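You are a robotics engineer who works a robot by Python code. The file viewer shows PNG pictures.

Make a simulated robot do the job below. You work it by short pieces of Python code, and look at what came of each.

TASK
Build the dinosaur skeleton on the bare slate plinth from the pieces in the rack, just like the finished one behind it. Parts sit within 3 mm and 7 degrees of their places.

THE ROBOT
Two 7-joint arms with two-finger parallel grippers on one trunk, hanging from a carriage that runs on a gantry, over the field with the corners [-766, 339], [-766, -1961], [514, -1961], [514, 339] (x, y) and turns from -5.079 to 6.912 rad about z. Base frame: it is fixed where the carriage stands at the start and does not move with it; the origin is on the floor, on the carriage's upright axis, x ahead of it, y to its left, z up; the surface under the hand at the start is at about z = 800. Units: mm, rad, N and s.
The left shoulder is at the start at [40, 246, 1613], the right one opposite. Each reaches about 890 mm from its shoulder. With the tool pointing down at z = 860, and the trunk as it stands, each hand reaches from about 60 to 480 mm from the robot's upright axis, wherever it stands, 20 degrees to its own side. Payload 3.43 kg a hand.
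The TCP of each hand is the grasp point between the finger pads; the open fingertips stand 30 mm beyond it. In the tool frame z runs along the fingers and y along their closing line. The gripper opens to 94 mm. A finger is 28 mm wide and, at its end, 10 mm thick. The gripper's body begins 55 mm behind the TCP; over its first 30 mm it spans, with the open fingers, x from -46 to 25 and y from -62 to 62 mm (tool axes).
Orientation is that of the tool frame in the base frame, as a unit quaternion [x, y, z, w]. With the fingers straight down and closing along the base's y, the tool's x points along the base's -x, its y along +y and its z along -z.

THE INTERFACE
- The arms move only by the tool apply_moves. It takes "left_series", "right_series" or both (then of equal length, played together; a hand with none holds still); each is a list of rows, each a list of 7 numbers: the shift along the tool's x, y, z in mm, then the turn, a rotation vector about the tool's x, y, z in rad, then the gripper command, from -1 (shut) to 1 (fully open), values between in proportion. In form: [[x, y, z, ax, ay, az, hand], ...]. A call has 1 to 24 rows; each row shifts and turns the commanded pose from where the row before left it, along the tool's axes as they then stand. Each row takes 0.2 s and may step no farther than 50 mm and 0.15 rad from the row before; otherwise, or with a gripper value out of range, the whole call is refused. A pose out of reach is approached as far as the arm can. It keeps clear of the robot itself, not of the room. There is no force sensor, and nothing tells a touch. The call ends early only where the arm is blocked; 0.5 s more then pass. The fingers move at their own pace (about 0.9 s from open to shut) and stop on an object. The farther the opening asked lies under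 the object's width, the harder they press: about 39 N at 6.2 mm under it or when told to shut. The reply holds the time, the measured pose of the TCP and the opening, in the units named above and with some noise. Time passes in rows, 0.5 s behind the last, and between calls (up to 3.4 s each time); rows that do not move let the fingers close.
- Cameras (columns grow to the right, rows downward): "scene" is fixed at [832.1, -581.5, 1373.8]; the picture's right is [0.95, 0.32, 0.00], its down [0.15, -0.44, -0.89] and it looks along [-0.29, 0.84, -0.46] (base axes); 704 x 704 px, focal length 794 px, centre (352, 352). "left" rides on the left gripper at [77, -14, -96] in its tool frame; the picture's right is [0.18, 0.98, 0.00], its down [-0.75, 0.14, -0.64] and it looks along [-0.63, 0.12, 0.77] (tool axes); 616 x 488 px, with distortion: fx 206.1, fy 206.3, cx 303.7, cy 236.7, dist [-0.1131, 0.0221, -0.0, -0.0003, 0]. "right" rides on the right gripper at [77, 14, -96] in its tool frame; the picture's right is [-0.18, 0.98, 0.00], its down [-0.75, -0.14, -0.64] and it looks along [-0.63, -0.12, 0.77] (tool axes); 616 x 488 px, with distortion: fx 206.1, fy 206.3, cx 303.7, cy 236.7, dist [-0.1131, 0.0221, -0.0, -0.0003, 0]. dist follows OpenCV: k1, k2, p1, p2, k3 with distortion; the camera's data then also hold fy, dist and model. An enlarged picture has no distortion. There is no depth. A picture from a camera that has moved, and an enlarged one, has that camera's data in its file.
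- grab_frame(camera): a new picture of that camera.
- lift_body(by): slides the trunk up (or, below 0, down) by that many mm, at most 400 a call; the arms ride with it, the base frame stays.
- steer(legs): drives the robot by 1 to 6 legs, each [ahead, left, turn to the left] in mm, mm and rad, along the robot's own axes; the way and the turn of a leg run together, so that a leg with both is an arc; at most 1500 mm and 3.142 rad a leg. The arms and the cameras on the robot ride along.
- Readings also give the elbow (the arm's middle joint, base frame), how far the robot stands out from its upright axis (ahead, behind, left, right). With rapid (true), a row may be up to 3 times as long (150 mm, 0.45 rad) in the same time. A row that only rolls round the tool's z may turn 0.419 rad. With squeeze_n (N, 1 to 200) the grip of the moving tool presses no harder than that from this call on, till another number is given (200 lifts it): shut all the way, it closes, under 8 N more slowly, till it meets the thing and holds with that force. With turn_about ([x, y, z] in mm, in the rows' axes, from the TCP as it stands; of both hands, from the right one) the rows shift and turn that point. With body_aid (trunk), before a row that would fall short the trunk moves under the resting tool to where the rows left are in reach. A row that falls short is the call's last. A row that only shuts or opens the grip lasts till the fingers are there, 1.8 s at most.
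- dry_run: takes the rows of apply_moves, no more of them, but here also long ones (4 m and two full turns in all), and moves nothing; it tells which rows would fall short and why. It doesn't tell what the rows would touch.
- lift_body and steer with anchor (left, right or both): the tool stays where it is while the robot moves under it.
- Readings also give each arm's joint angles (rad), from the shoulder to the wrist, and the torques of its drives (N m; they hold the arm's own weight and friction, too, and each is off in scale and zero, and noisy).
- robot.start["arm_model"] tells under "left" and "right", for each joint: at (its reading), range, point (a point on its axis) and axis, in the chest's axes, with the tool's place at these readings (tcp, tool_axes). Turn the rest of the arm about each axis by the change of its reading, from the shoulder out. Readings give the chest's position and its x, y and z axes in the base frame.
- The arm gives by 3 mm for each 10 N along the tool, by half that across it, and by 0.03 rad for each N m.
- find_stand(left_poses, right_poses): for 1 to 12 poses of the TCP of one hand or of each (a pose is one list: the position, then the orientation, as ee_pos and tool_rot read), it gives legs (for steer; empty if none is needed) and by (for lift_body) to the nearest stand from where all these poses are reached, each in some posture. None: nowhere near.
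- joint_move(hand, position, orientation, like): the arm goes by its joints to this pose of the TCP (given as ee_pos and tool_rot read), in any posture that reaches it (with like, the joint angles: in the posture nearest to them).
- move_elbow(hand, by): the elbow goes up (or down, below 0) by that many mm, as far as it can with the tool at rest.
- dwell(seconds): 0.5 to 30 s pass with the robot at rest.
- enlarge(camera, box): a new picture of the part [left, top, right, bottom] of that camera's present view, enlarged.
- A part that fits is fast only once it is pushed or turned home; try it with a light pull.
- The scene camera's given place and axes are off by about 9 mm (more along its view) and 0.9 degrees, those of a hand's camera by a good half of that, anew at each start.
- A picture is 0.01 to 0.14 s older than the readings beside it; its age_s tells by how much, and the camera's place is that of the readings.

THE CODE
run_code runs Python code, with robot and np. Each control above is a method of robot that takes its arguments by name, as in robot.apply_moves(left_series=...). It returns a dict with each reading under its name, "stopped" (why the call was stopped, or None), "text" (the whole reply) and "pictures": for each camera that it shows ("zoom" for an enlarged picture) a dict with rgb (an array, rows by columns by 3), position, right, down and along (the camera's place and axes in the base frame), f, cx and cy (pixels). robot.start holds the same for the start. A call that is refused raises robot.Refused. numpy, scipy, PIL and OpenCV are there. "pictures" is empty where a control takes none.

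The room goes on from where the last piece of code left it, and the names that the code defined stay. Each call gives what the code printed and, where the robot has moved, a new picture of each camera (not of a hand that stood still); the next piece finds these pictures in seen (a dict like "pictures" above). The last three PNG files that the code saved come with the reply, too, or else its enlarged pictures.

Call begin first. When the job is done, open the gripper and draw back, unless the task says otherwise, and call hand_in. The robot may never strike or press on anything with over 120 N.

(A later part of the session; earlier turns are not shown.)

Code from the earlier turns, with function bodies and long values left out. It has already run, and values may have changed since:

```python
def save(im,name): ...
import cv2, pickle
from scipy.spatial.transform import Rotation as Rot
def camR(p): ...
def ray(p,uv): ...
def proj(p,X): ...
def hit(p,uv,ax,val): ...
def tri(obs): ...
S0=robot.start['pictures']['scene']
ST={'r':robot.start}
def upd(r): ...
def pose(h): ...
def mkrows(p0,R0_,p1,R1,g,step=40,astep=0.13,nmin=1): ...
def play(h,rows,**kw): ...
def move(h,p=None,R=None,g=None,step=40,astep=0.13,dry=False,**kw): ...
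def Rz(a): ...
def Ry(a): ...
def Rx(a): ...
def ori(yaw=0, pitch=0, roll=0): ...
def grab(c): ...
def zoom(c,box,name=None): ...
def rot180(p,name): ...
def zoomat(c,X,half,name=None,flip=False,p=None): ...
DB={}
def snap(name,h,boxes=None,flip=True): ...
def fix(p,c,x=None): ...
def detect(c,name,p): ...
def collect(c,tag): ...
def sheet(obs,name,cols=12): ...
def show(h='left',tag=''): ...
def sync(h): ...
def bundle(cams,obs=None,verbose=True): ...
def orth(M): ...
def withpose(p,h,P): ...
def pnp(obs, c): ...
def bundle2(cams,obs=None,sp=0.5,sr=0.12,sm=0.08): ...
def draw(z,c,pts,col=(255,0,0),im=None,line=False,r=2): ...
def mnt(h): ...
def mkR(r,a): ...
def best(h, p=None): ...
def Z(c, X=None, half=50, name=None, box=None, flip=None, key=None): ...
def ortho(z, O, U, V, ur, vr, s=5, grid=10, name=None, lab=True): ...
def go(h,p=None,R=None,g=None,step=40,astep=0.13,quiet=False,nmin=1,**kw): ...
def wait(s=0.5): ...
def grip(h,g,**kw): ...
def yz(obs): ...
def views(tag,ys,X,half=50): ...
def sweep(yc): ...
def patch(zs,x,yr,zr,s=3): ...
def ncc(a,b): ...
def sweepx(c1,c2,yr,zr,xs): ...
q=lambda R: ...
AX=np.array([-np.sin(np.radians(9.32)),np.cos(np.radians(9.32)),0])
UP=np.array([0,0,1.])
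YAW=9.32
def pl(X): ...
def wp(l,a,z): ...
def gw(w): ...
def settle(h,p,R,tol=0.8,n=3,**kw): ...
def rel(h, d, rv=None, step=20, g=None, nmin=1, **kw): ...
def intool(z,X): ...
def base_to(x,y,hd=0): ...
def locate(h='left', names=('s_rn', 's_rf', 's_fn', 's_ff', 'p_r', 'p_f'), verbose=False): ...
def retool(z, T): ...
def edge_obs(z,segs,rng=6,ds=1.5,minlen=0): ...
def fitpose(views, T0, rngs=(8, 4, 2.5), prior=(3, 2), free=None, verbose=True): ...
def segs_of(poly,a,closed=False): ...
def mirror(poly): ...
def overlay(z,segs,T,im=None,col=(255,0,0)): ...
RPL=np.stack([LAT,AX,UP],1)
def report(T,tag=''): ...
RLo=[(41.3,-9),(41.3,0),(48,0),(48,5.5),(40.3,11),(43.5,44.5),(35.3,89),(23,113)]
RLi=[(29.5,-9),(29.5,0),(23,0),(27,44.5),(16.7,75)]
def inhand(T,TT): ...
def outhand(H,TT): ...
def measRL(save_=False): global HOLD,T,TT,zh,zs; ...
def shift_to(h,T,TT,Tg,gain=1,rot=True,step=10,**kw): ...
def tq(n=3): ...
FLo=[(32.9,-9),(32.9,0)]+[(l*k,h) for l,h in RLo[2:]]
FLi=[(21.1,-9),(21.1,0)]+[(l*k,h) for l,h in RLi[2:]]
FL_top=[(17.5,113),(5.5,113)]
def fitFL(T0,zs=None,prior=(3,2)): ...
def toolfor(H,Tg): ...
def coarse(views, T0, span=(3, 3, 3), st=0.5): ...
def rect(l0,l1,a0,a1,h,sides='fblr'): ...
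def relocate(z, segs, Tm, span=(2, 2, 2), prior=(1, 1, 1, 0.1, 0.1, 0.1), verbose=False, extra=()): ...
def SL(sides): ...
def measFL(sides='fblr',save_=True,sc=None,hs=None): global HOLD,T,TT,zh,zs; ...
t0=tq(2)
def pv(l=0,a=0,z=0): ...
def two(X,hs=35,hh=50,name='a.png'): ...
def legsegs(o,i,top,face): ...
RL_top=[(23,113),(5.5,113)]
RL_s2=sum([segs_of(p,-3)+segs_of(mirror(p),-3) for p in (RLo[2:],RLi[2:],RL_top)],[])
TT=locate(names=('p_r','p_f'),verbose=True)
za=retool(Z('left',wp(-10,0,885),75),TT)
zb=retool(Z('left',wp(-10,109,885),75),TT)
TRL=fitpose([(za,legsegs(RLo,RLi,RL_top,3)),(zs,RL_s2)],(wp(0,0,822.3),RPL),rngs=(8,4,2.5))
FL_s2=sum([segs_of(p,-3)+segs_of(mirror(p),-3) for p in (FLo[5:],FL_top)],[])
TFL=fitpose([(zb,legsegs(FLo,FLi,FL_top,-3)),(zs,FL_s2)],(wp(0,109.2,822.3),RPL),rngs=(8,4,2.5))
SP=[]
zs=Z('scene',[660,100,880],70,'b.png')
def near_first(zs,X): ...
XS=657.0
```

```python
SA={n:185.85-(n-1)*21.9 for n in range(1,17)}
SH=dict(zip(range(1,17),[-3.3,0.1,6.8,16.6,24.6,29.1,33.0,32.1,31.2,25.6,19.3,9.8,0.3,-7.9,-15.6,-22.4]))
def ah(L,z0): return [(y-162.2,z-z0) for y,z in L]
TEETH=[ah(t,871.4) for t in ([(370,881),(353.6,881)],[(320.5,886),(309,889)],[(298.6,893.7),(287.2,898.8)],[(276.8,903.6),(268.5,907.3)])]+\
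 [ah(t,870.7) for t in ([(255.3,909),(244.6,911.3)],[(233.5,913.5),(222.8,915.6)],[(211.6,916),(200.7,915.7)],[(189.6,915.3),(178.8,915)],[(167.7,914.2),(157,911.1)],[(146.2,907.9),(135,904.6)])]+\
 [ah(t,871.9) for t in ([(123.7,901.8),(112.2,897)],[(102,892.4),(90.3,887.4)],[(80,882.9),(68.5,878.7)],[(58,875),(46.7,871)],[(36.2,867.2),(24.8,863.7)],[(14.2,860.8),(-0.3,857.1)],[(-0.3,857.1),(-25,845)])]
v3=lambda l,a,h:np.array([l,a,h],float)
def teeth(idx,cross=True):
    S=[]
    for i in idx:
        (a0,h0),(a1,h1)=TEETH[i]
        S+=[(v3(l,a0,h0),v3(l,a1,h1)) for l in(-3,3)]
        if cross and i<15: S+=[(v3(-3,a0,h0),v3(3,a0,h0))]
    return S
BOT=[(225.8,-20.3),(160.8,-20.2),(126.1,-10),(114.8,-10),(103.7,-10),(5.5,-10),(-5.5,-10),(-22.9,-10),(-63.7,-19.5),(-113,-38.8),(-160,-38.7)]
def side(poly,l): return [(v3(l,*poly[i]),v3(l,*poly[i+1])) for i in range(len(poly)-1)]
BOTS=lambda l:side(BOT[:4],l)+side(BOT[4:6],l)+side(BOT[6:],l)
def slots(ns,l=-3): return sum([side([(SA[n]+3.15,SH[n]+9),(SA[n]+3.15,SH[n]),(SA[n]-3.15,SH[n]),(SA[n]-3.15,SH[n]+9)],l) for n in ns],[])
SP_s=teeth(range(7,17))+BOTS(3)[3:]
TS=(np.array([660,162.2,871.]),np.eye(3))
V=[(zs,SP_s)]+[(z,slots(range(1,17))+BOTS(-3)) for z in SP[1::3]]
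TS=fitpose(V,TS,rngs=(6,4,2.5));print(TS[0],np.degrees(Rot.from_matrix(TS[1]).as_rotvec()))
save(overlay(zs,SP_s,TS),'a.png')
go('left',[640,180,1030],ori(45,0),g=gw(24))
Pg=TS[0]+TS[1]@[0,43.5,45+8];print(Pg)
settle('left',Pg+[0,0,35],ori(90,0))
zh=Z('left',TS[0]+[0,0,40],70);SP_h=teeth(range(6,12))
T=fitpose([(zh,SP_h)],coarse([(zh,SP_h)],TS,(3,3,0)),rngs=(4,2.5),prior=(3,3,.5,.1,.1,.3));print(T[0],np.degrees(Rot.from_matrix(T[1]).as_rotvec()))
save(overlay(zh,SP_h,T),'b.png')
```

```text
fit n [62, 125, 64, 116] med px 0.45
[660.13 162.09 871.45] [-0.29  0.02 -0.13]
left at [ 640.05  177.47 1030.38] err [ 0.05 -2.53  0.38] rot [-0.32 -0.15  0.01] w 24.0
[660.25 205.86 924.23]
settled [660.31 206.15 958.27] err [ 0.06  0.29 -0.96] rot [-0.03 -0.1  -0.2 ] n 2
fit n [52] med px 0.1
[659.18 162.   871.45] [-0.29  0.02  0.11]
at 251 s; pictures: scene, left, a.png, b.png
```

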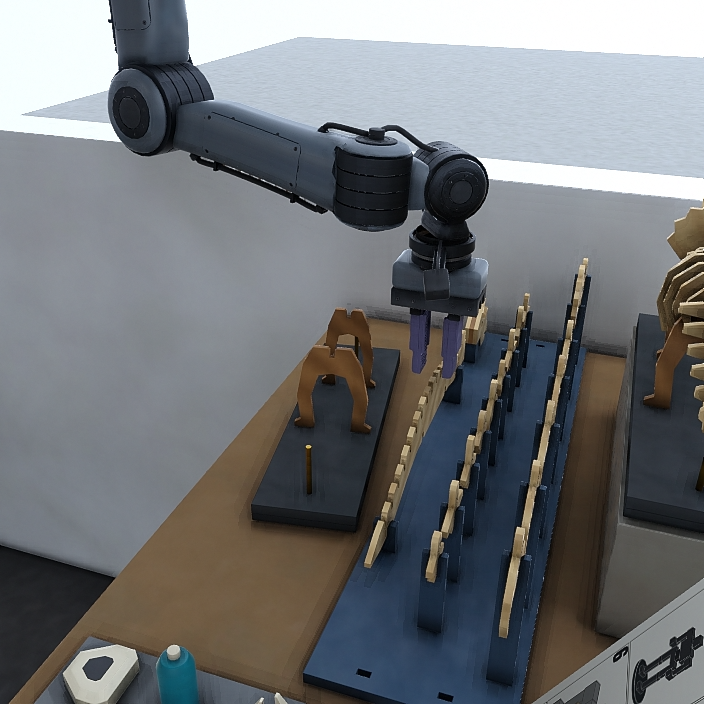

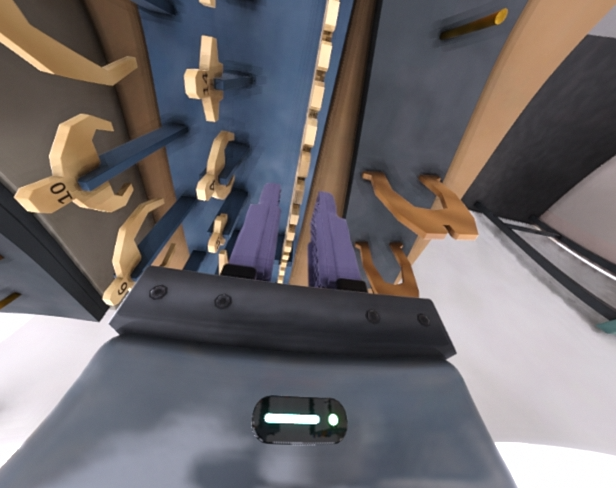

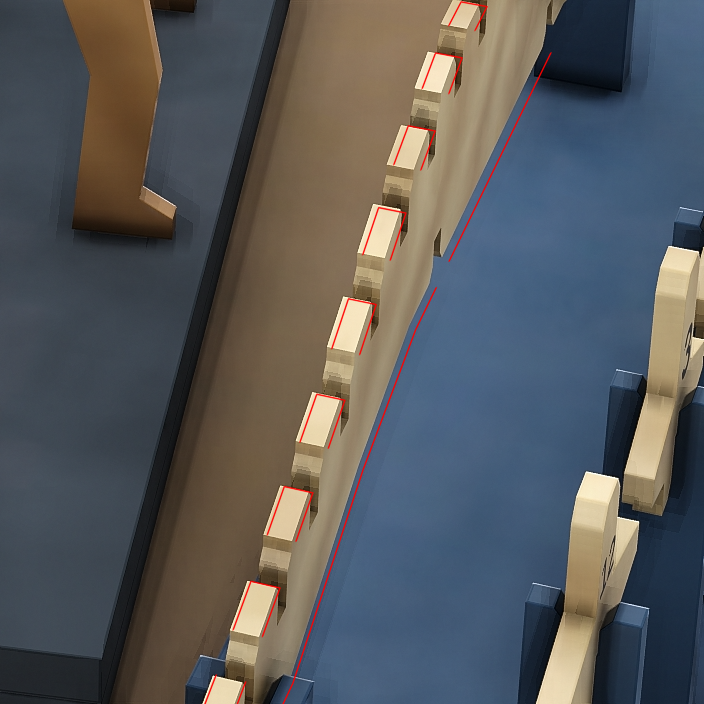

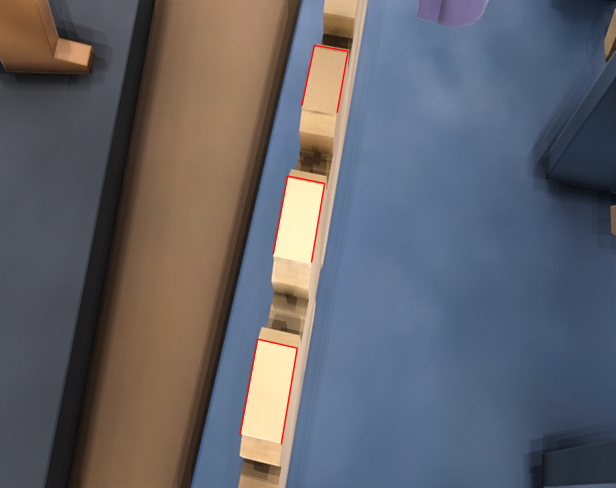

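```python
TS=T
Pg=T[0]+T[1]@[0,43.5,53];rel('left',Pg-zh['tcp'][0],step=8);wait()
def fitSP(T0,prior=(3,3,.5,.1,.1,.3),span=(2.5,2.5,0)):
    zh=Z('left',T0[0]+[0,5,40],70)
    T=fitpose([(zh,SP_h)],coarse([(zh,SP_h)],T0,span),rngs=(4,2.5),prior=prior);print('spine',T[0],'grip pt in tool',intool(zh,T[0]+T[1]@[0,43.5,53]));return T,zh
T,zh=fitSP(TS);e=intool(zh,T[0]+T[1]@[0,43.5,53])
if abs(e[1])>0.9:
    rel('left',zh['tcp'][1]@np.array([0,e[1],0]));wait();T,zh=fitSP(TS)
t0=tq(2)
print(grip('left',-1,squeeze_n=45));wait();print(ST['r']['left_width'],tq(2)-t0)
rel('left',[0,0,6],step=2);wait();print(best('left')[0],ST['r']['left_width'],tq(2)-t0)
rel('left',[0,0,24],step=5);wait();print(best('left')[0],ST['r']['left_width'],tq(2)-t0)
T,zh=fitSP((T[0]+[0,0,30],T[1]),prior=(2,2,2,1,1,1),span=(1.5,1.5,1.5));HOLD=inhand(T,zh['tcp'])
save(overlay(zh,SP_h,T),'b.png')
```

```text
fit n [44] med px 0.1
spine [658.69 161.07 870.75] grip pt in tool [-0.24 -1.18  1.69]
fit n [46] med px 0.08
spine [659.   161.18 870.67] grip pt in tool [-0.05  0.34  1.8 ]
5.5
5.4 [ 0.07 -0.3   0.31  0.17 -0.1   0.01 -0.03]
[659.33 204.24 930.61] 5.4 [ 0.39 -0.04  0.17  0.29  0.04  0.   -0.  ]
[659.6  204.68 955.4 ] 5.4 [ 0.2   0.81  1.03  0.24  0.04 -0.02 -0.01]
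fit n [46] med px 0.1
spine [659.63 161.39 900.69] grip pt in tool [ 0.18 -0.06  1.3 ]
at 263 s; pictures: scene, left, b.png
```

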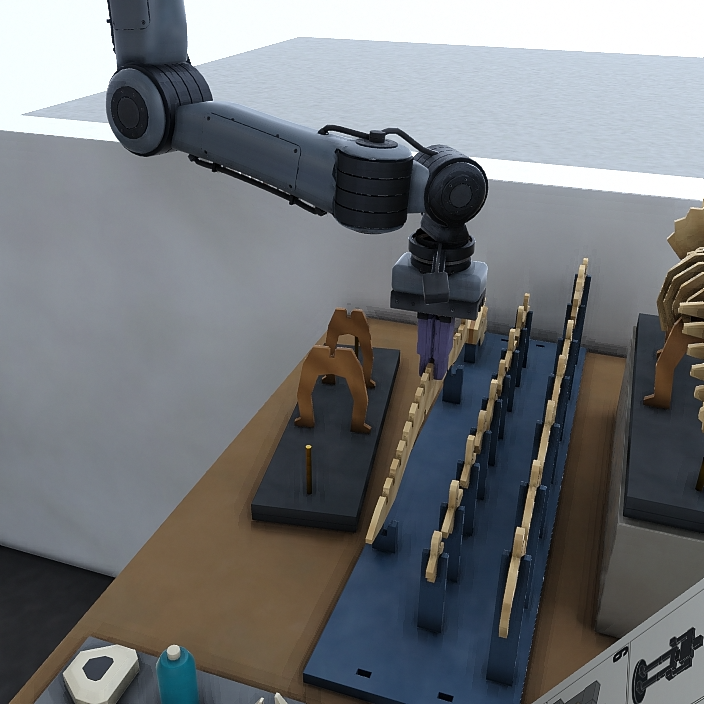

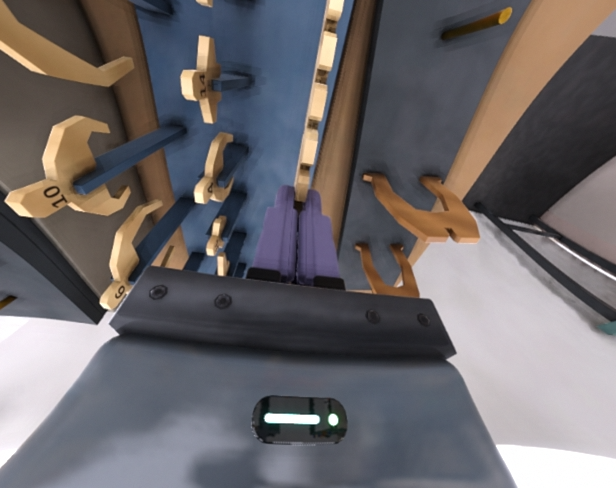

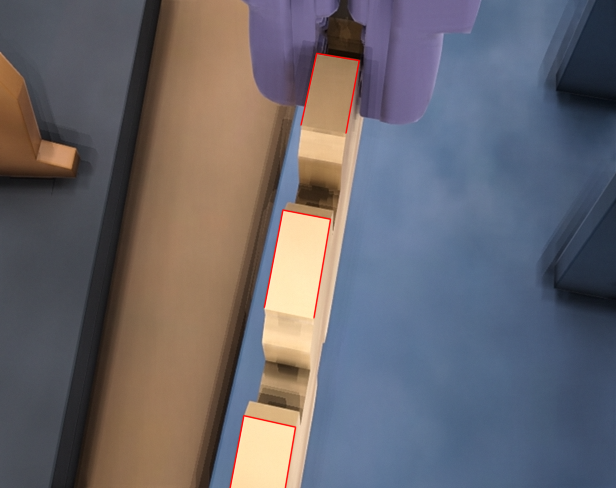

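```python
rel('left',[0,0,90],step=25)
P,R=toolfor(HOLD,(wp(0,0,951.3),RPL));print(P,np.degrees(Rot.from_matrix(R@ori(90+YAW,0).T).as_rotvec()))
go('left',[P[0],P[1],1045],R,step=25)
settle('left',P,R,step=12)
TRL=(wp(0,0,822.3),RPL);TFL=(wp(0,109.2,822.3),RPL)
def topsegs(l0,l1): return sum([rect(min(s*l0,s*l1),max(s*l0,s*l1),-3,3,113,'fb') for s in(-1,1)],[])
RL_t=topsegs(6.5,23)+segs_of(RLo[6:],-3)+segs_of(RLo[6:],3)+segs_of(mirror(RLo[6:]),-3)+segs_of(mirror(RLo[6:]),3)+[(v3(s*23,-3,113),v3(s*23,3,113)) for s in(-1,1)]
SP_s=teeth(range(8,17))+BOTS(3)[3:]
def measSP(save_=True):
    global HOLD,TT,T,zs,zh
    zh=Z('left',wp(0,0,945),90);TT=relocate(zh,RL_t,TRL,prior=(1,1,.6,.1,.1,.1),span=(2,2,0),verbose=True);print('corr',TT[0]-zh['tcp'][0]);zh=retool(zh,TT)
    zs=Z('scene',wp(0,-40,935),90)
    T=outhand(HOLD,TT);V=[(zs,SP_s),(zh,SP_h)]
    T=fitpose(V,coarse(V,T,(1,1,1)),rngs=(4,3,2.5));print('hold',inhand(T,TT)[0],HOLD[0])
    if save_: save(overlay(zs,SP_s,T),'a.png');save(overlay(zh,RL_t,TRL,overlay(zh,SP_h,T),(0,255,0)),'b.png')
    print('front notch',pl(T[0]+T[1]@[0,109.2,0]));return report(T)
measSP()
```

```text
[ 528.93  249.63 1005.6 ] [-0.56 -0.27 -0.24]
left at [ 527.81  249.31 1044.79] err [-1.11 -0.32 -0.21] rot [ 0.11 -0.08  0.04] w 5.5
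settled [ 528.84  249.03 1005.25] err [-0.09 -0.6  -0.35] rot [ 0.19 -0.04  0.02] n 2
fit n [117] med px 0.27
corr [-0.06  1.1   0.03]
fit n [343, 51] med px 0.13
hold [43.54 -0.09 54.01] [43.12 -0.07 54.75]
front notch [ -0.01 109.47 951.19]
 l,a,z [  0.     0.27 951.59] rot(l,a,z) deg [-0.21 -0.14  0.01]
at 270 s; pictures: scene, left, a.png, b.png
```

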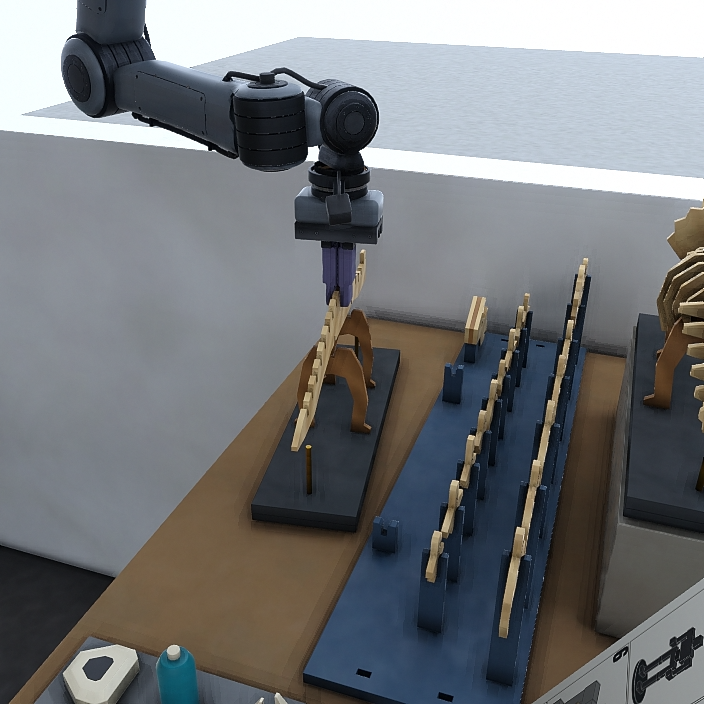

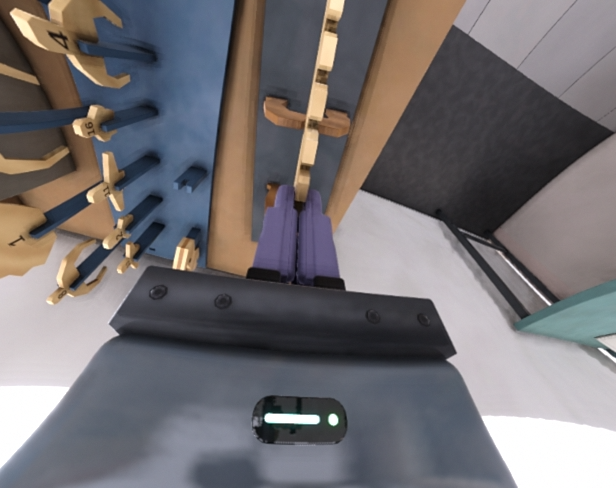

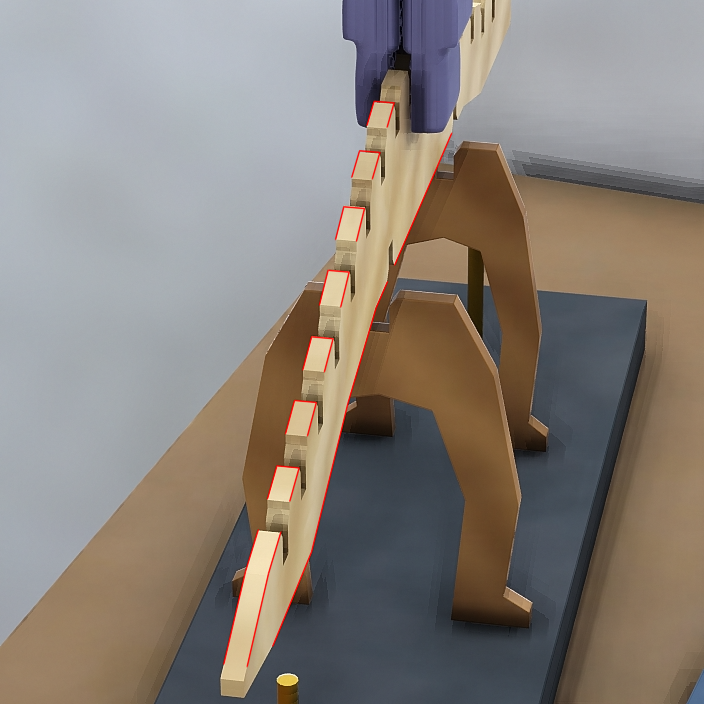

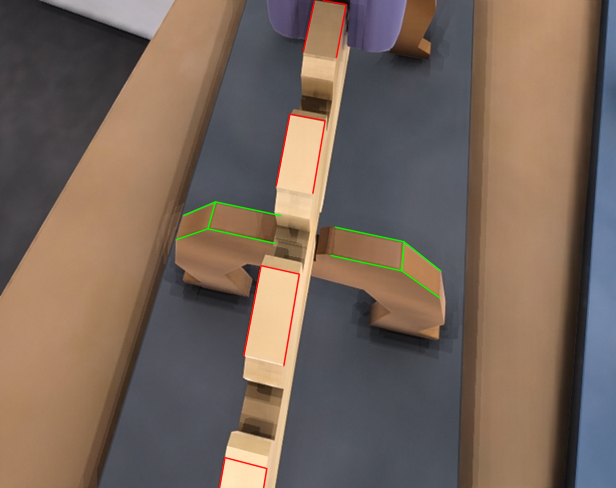

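```python
t0=tq(2)
shift_to('left',T,TT,(wp(0,0,937.5),RPL),rot=False,step=4);p,e=measSP();print(tq(2)-t0)
if abs(p[0])<1.2 and abs(p[1])<1.2:
    shift_to('left',T,TT,(wp(0,0,930),RPL),rot=False,step=1.5);p,e=measSP();print(tq(2)-t0)
```

```text
fit n [113] med px 0.26
corr [-0.18  0.72 -0.1 ]
fit n [346, 52] med px 0.13
hold [43.49 -0.05 54.2 ] [43.12 -0.07 54.75]
front notch [  0.14 109.38 937.21]
 l,a,z [ -0.01   0.18 937.32] rot(l,a,z) deg [-0.06 -0.13 -0.08]
[-0.08 -1.15 -0.89  0.2  -0.01  0.    0.02]
fit n [114] med px 0.49
corr [-0.65  0.91  0.23]
fit n [334, 51] med px 0.15
hold [43.41 -0.13 55.13] [43.12 -0.07 54.75]
front notch [ -0.04 109.42 929.38]
 l,a,z [  0.04   0.22 930.13] rot(l,a,z) deg [-0.39 -0.23  0.04]
[-0.02 -1.62 -1.15  0.2   0.01 -0.    0.  ]
at 276 s; pictures: scene, left, a.png, b.png
```

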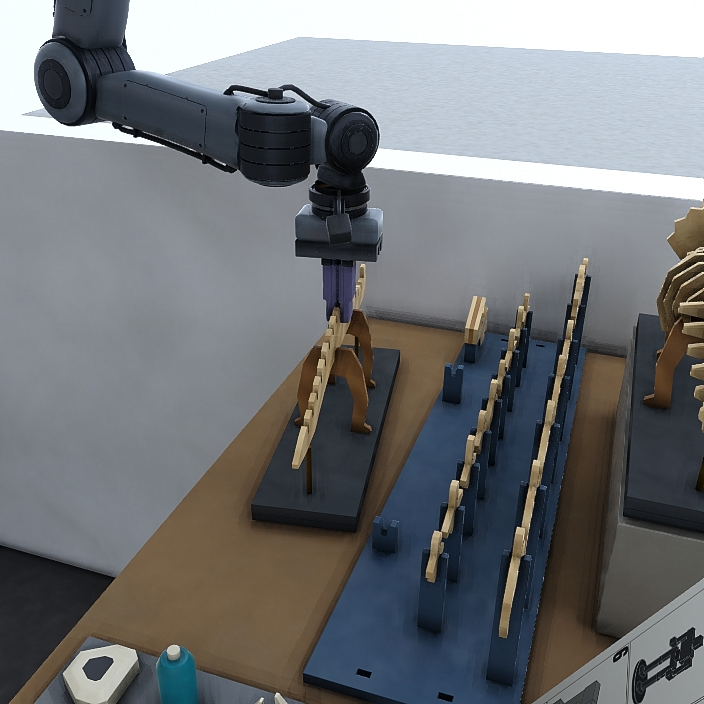

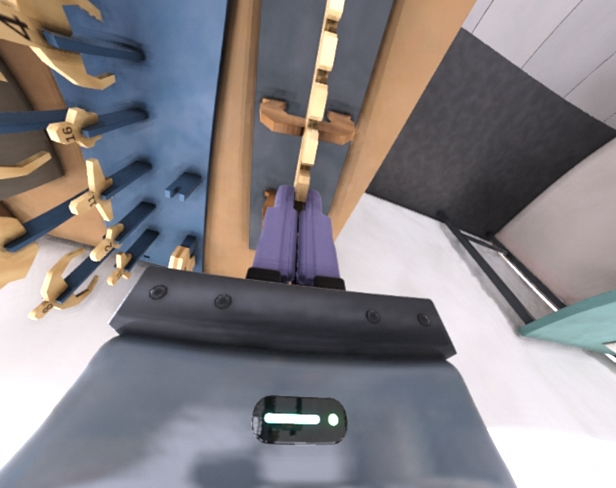

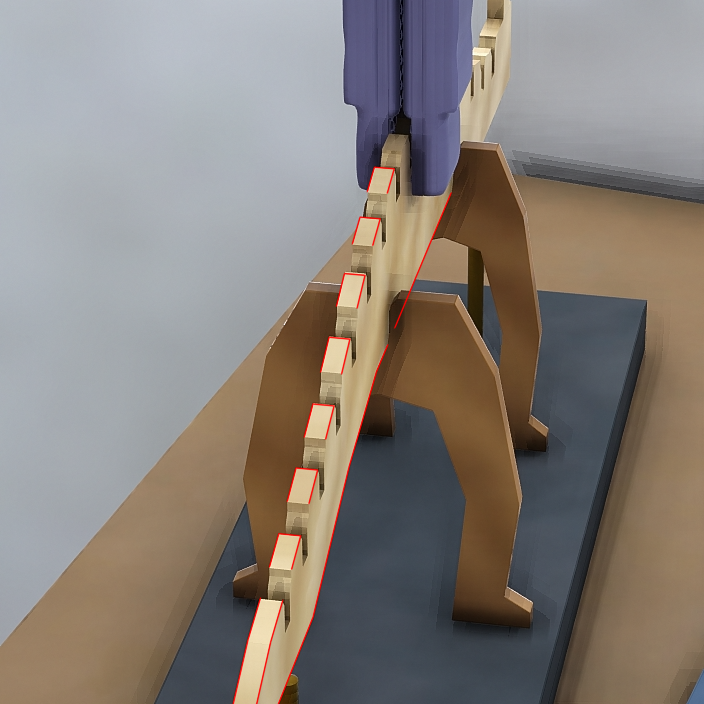

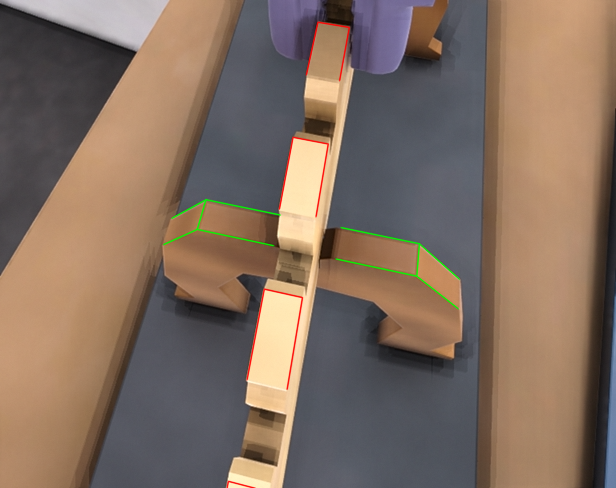

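```python
t0=tq(2)
rel('left',[0,0,-5],step=1.5);wait();p,e=measSP(False);print(tq(2)-t0)
rel('left',[0,0,-4],step=1.5);wait();p,e=measSP(False);print(tq(2)-t0)
rel('left',[0,0,-3],step=1.5);wait();p,e=measSP();print(tq(2)-t0)
```

```text
fit n [116] med px 0.26
corr [-1.19  0.46  0.08]
fit n [317, 51] med px 0.18
hold [41.84 -0.06 55.35] [43.12 -0.07 54.75]
front notch [  0.38 111.08 924.14]
 l,a,z [  0.36   1.88 924.69] rot(l,a,z) deg [-0.29 -0.24 -0.01]
[ 0.45 -0.27 -0.39 -0.04 -0.04  0.01  0.  ]
fit n [114] med px 0.32
corr [-0.33 -0.39  0.38]
fit n [302, 50] med px 0.14
hold [41.91 -0.05 55.02] [43.12 -0.07 54.75]
front notch [  0.16 110.86 922.39]
 l,a,z [  0.42   1.66 922.36] rot(l,a,z) deg [ 0.01 -0.15  0.14]
[-0.29 -0.47 -0.16 -0.89 -0.2   0.11 -0.07]
fit n [113] med px 0.22
corr [-0.41 -0.41  0.23]
fit n [309, 53] med px 0.15
hold [41.91 -0.03 55.04] [43.12 -0.07 54.75]
front notch [  0.14 110.87 922.13]
 l,a,z [  0.42   1.67 922.14] rot(l,a,z) deg [-0.01  0.04  0.15]
[-1.64 -0.36 -0.06 -3.48 -0.32  0.5  -0.03]
at 284 s; pictures: scene, left, a.png, b.png
```

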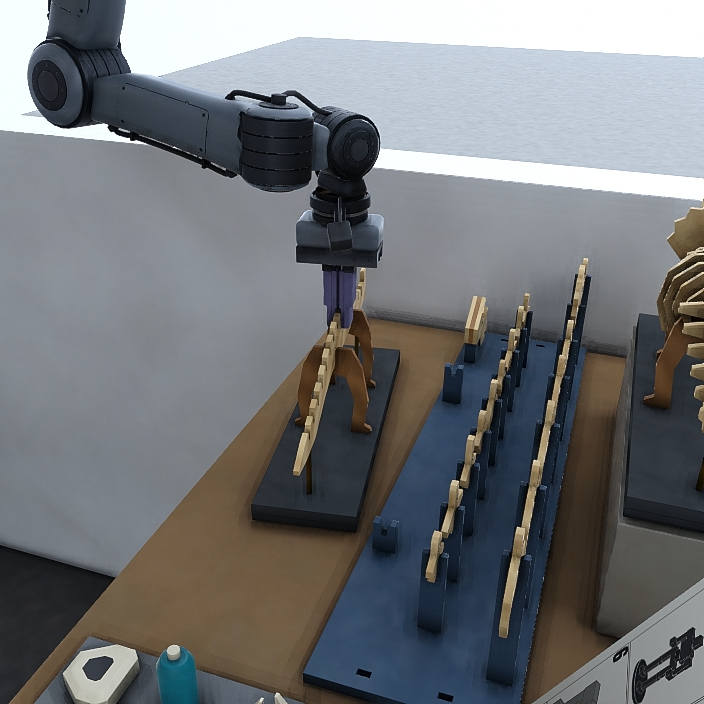

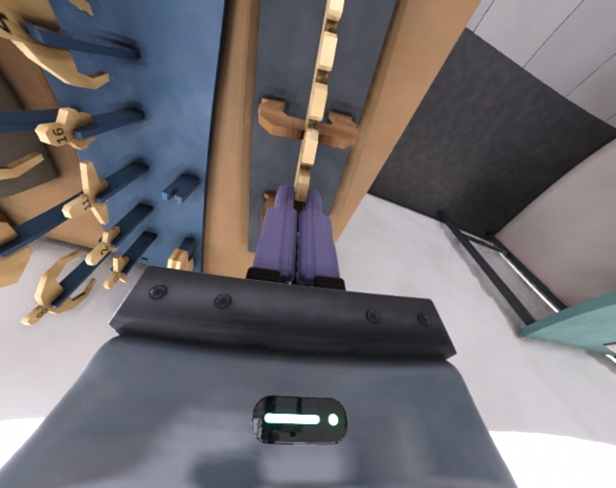

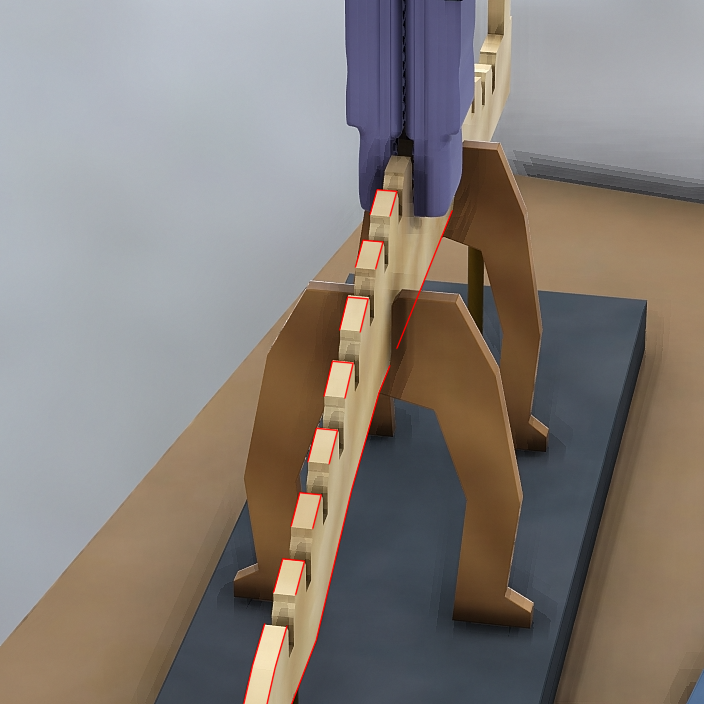

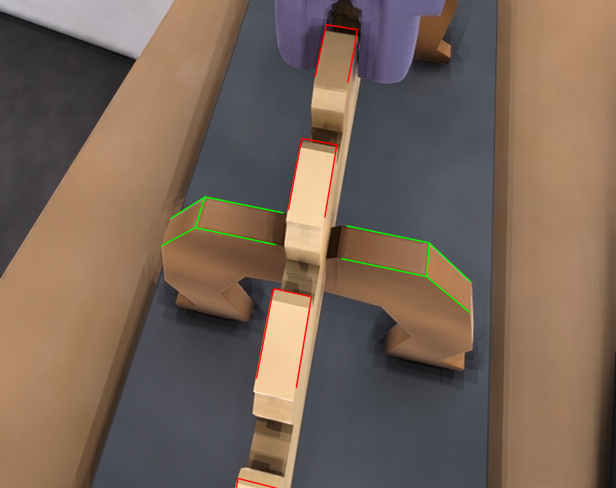

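```python
rel('left',[0,0,3.5],step=1.5);wait();print(tq(2)-t0)
grip('left',gw(24));wait()
rel('left',[0,0,55],step=12)
go('left',wp(-30,50,1050),ori(YAW,20),g=-1)
SV=[]
for ac in (130,20,-90):
    go('left',wp(-25,ac+14,1040),ori(YAW,35),quiet=True);wait()
    TT=locate(names=('p_r','p_f')) if False else best('left')
    for a in (ac-55,ac,ac+55):
        z=Z('left',wp(-3,a,935),60);z['ac']=ac;SV.append(z)
TS=(wp(0,0,923.2),RPL)
for ac,ns in((130,range(1,7)),(20,range(6,12)),(-90,range(11,17))):
    V=[(z,slots(ns)+BOTS(-3)) for z in SV if z['ac']==ac]
    report(fitpose(V,coarse(V,TS,(0,2,2)),rngs=(4,2.5),prior=(.3,3,3,.3,.1,.1)),str(ac))
ims=[ortho([z for z in SV if z['ac']==ac],wp(-3,0,0),AX,UP,(ac+100,ac-100),(870,985),5,10) for ac in(130,-70*0+20,-90)]
save(np.vstack([cv2.resize(i,None,fx=.8,fy=.8,interpolation=cv2.INTER_AREA) for i in ims]),'a.png')
```

```text
[-0.15 -0.09 -0.24 -1.04 -0.14  0.12 -0.04]
left at [ 497.77  251.31 1049.88] err [-0.59  0.3  -0.12] rot [ 0.1  -0.06 -0.06] w 0.0
fit n [109, 114, 88] med px 0.16
130 l,a,z [  2.3    0.59 922.5 ] rot(l,a,z) deg [ 0.03 -0.22 -0.  ]
fit n [105, 146, 117] med px 0.22
20 l,a,z [  1.74  -0.46 922.85] rot(l,a,z) deg [ 0.05 -0.19  0.  ]
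fit n [88, 147, 118] med px 0.27
-90 l,a,z [  1.11  -1.3  923.62] rot(l,a,z) deg [ 0.33 -0.05  0.01]
at 298 s; pictures: scene, left, a.png
```

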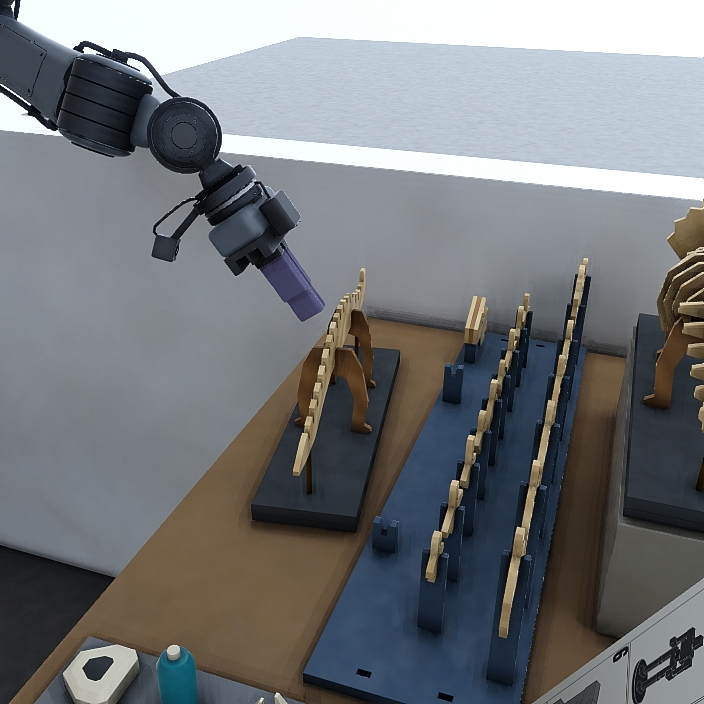

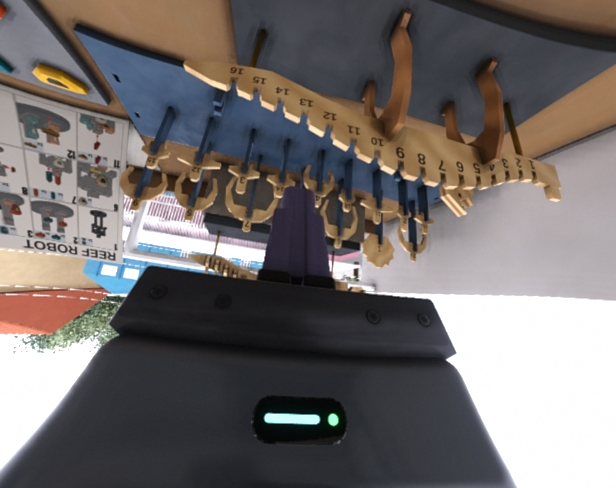

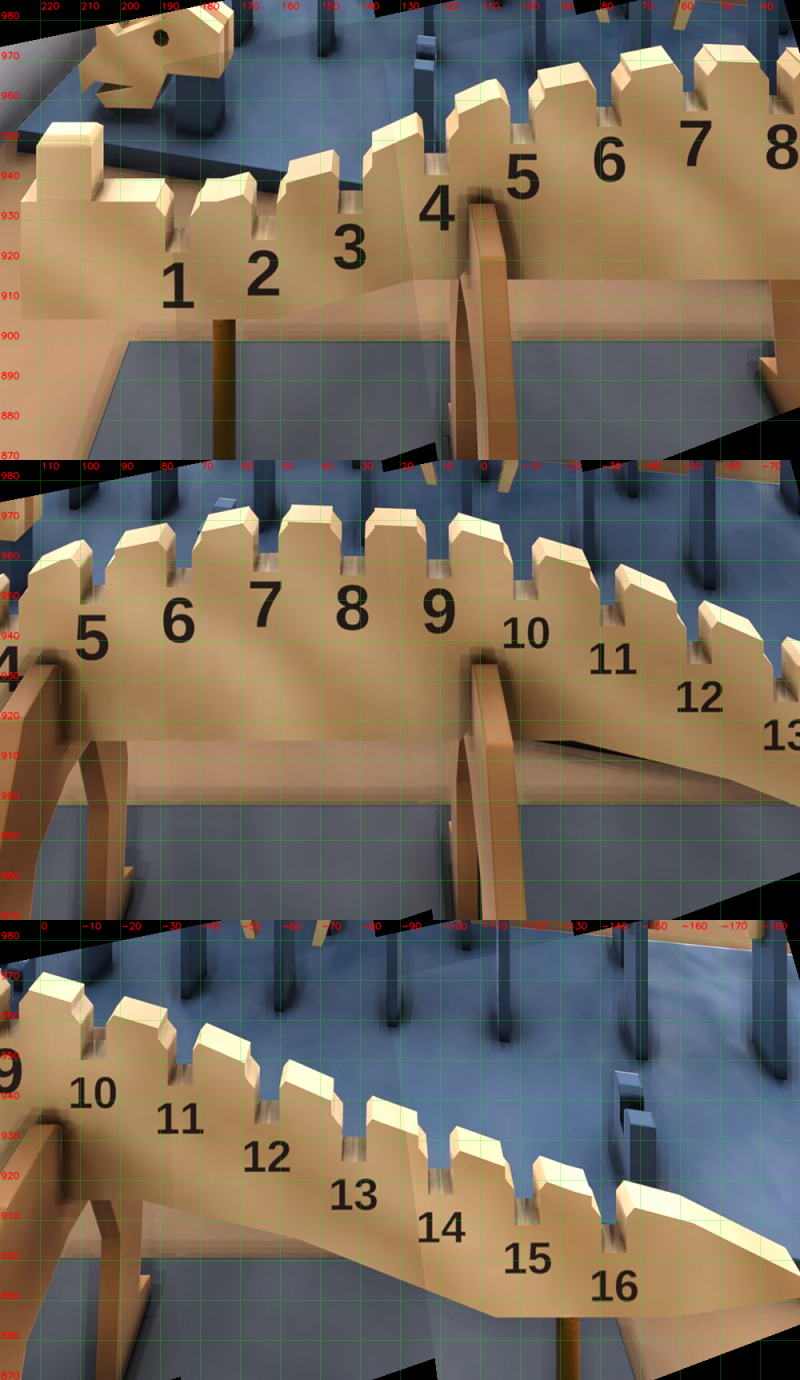

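```python
SA={n:(9.5-n)*21.875 for n in range(1,17)}
S1=fix(S0,'scene');print('poster edge',hit(S1,(530,704),1,-155),hit(S1,(704,580),1,-155))
go('left',[600,100,1070],ori(0,30))
r=upd(robot.lift_body(by=50));base_to(300,-50)
RV={'mid':[],'back':[]}
for yc in (-20,130,280,430):
    if yc==280: base_to(300,40)
    go('left',[690,yc+14,1050],ori(0,35),quiet=True);wait()
    for y in (yc-60,yc,yc+60):
        z=Z('left',[731,y,905],52);z['yc']=yc;RV['mid'].append(z)
        z=Z('left',[800,y+10,930],52);z['yc']=yc;RV['back'].append(z)
allv=RV['mid']
print(sweepx(130,280,(222,206),(903,918),np.arange(725,740,.25)),sweepx(-20,130,(88,72),(903,918),np.arange(725,740,.25)),sweepx(280,430,(350,335),(903,918),np.arange(725,740,.25)))
allv=RV['back']
print(sweepx(130,280,(210,195),(950,968),np.arange(790,810,.25)),sweepx(280,430,(408,392),(950,968),np.arange(790,810,.25)))
a=Z('scene',[735,0,915],60);b=Z('scene',[803,-50,960],60)
DB['smid']=a;DB['sback']=b
save(np.hstack([a['rgb'],b['rgb']]),'a.png')
```

```text
poster edge [ 826.28 -155.    870.51] [ 914.81 -155.   1020.53]
left at [ 599.54  101.17 1070.62] err [-0.46  1.17  0.62] rot [-0.25 -0.24  0.22] w 0.0
base [300.5, -50.0, 1584.9] [296.5, -48.6, -0.003]
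base [299.4, 39.5, 1585.8] [299.0, 41.1, -0.005]
(np.float64(727.75), np.float64(0.69)) (np.float64(727.0), np.float64(0.28)) (np.float64(727.25), np.float64(0.56))
(np.float64(797.5), np.float64(0.78)) (np.float64(796.75), np.float64(0.99))
at 309 s; pictures: scene, right, left, a.png
```

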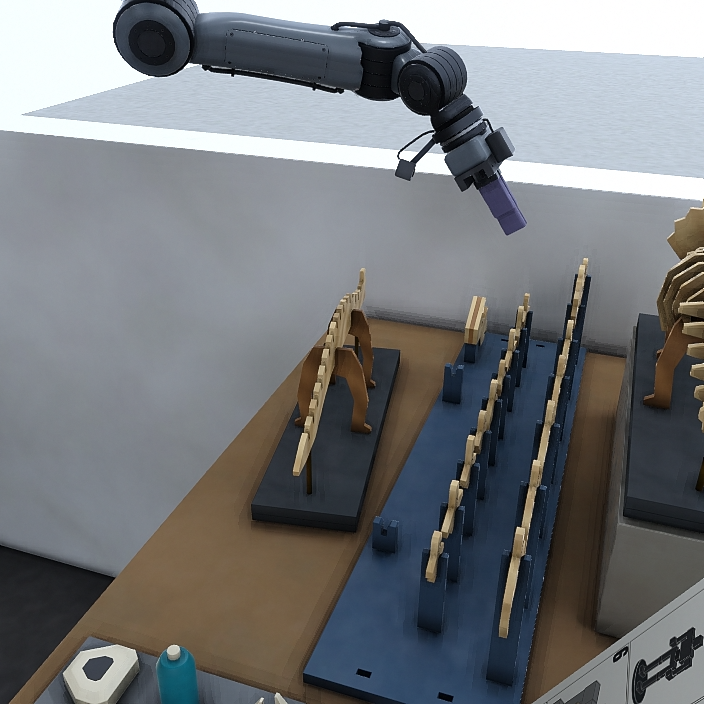

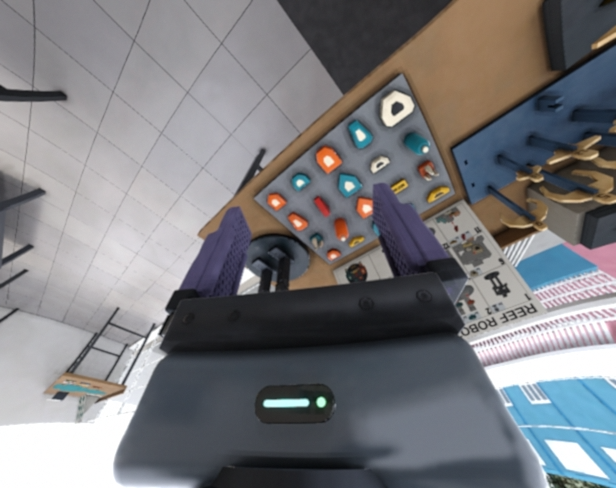

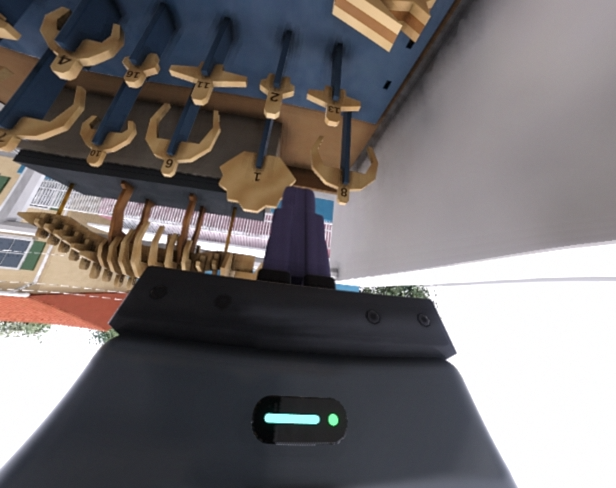

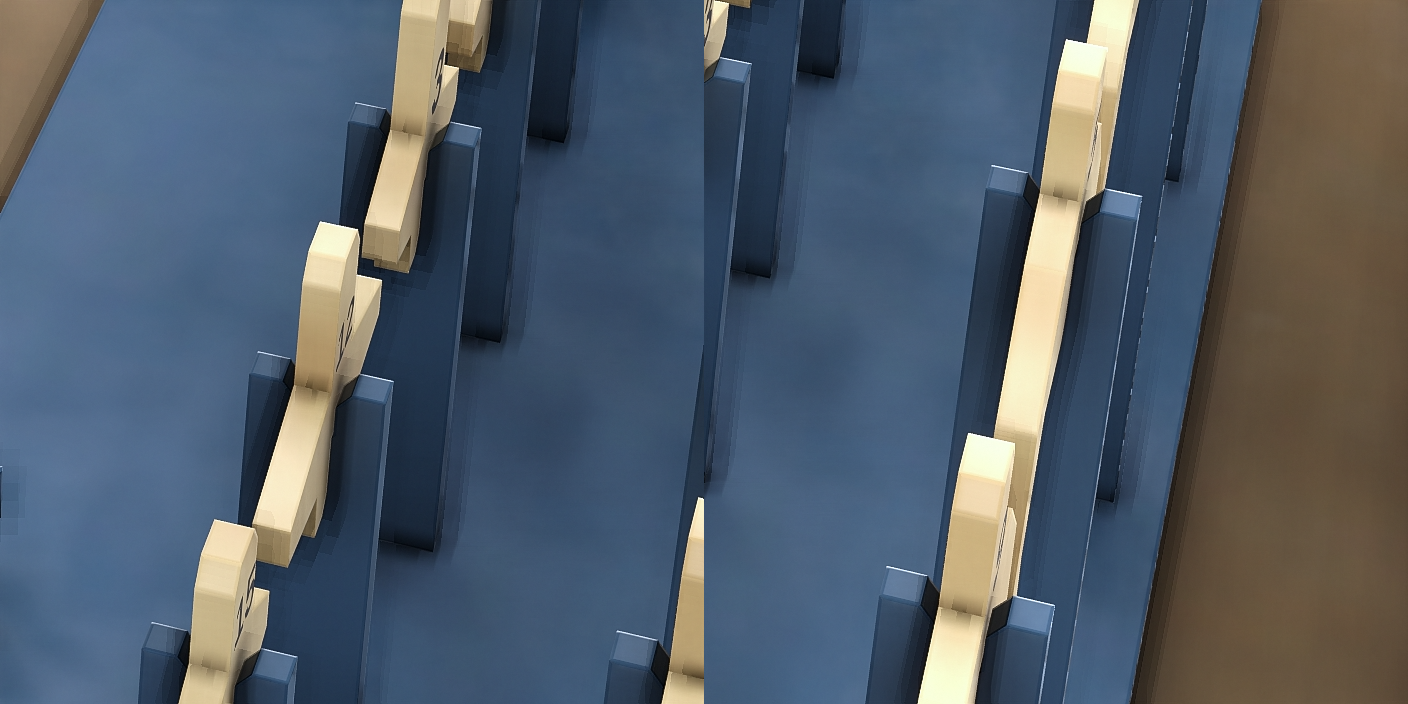

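```python
MID={15:-52,12:14,3:80,14:146,4:212,16:277,11:343,2:408,13:472}
BACK={9:-97,5:3,7:103,10:203,6:303,1:402,8:501}
def bestviews(row,y):
    ycs=sorted({z['yc'] for z in RV[row]},key=lambda c:abs(c-y));return near_first([z for z in RV[row] if z['yc']==ycs[0]],[730 if row=='mid' else 800,y,905 if row=='mid' else 935])
ims=[ortho(bestviews('mid',y),[727.3,0,0],[0,1,0],[0,0,1],(y+40,y-40),(858,935),5,10) for n,y in MID.items()]
save(np.vstack([np.hstack(ims[i:i+3]) for i in(0,3,6)]),'a.png')
ims=[ortho(bestviews('back',y),[797,0,0],[0,1,0],[0,0,1],(y+55,y-55),(865,1000),3.4,10) for n,y in BACK.items()]
ims.append(np.zeros_like(ims[0]));h=min(i.shape[0] for i in ims);w=min(i.shape[1] for i in ims);ims=[i[:h,:w] for i in ims]
save(np.vstack([np.hstack(ims[i:i+4]) for i in(0,4)]),'b.png')
```

```text
at 309 s; pictures: a.png, b.png
```

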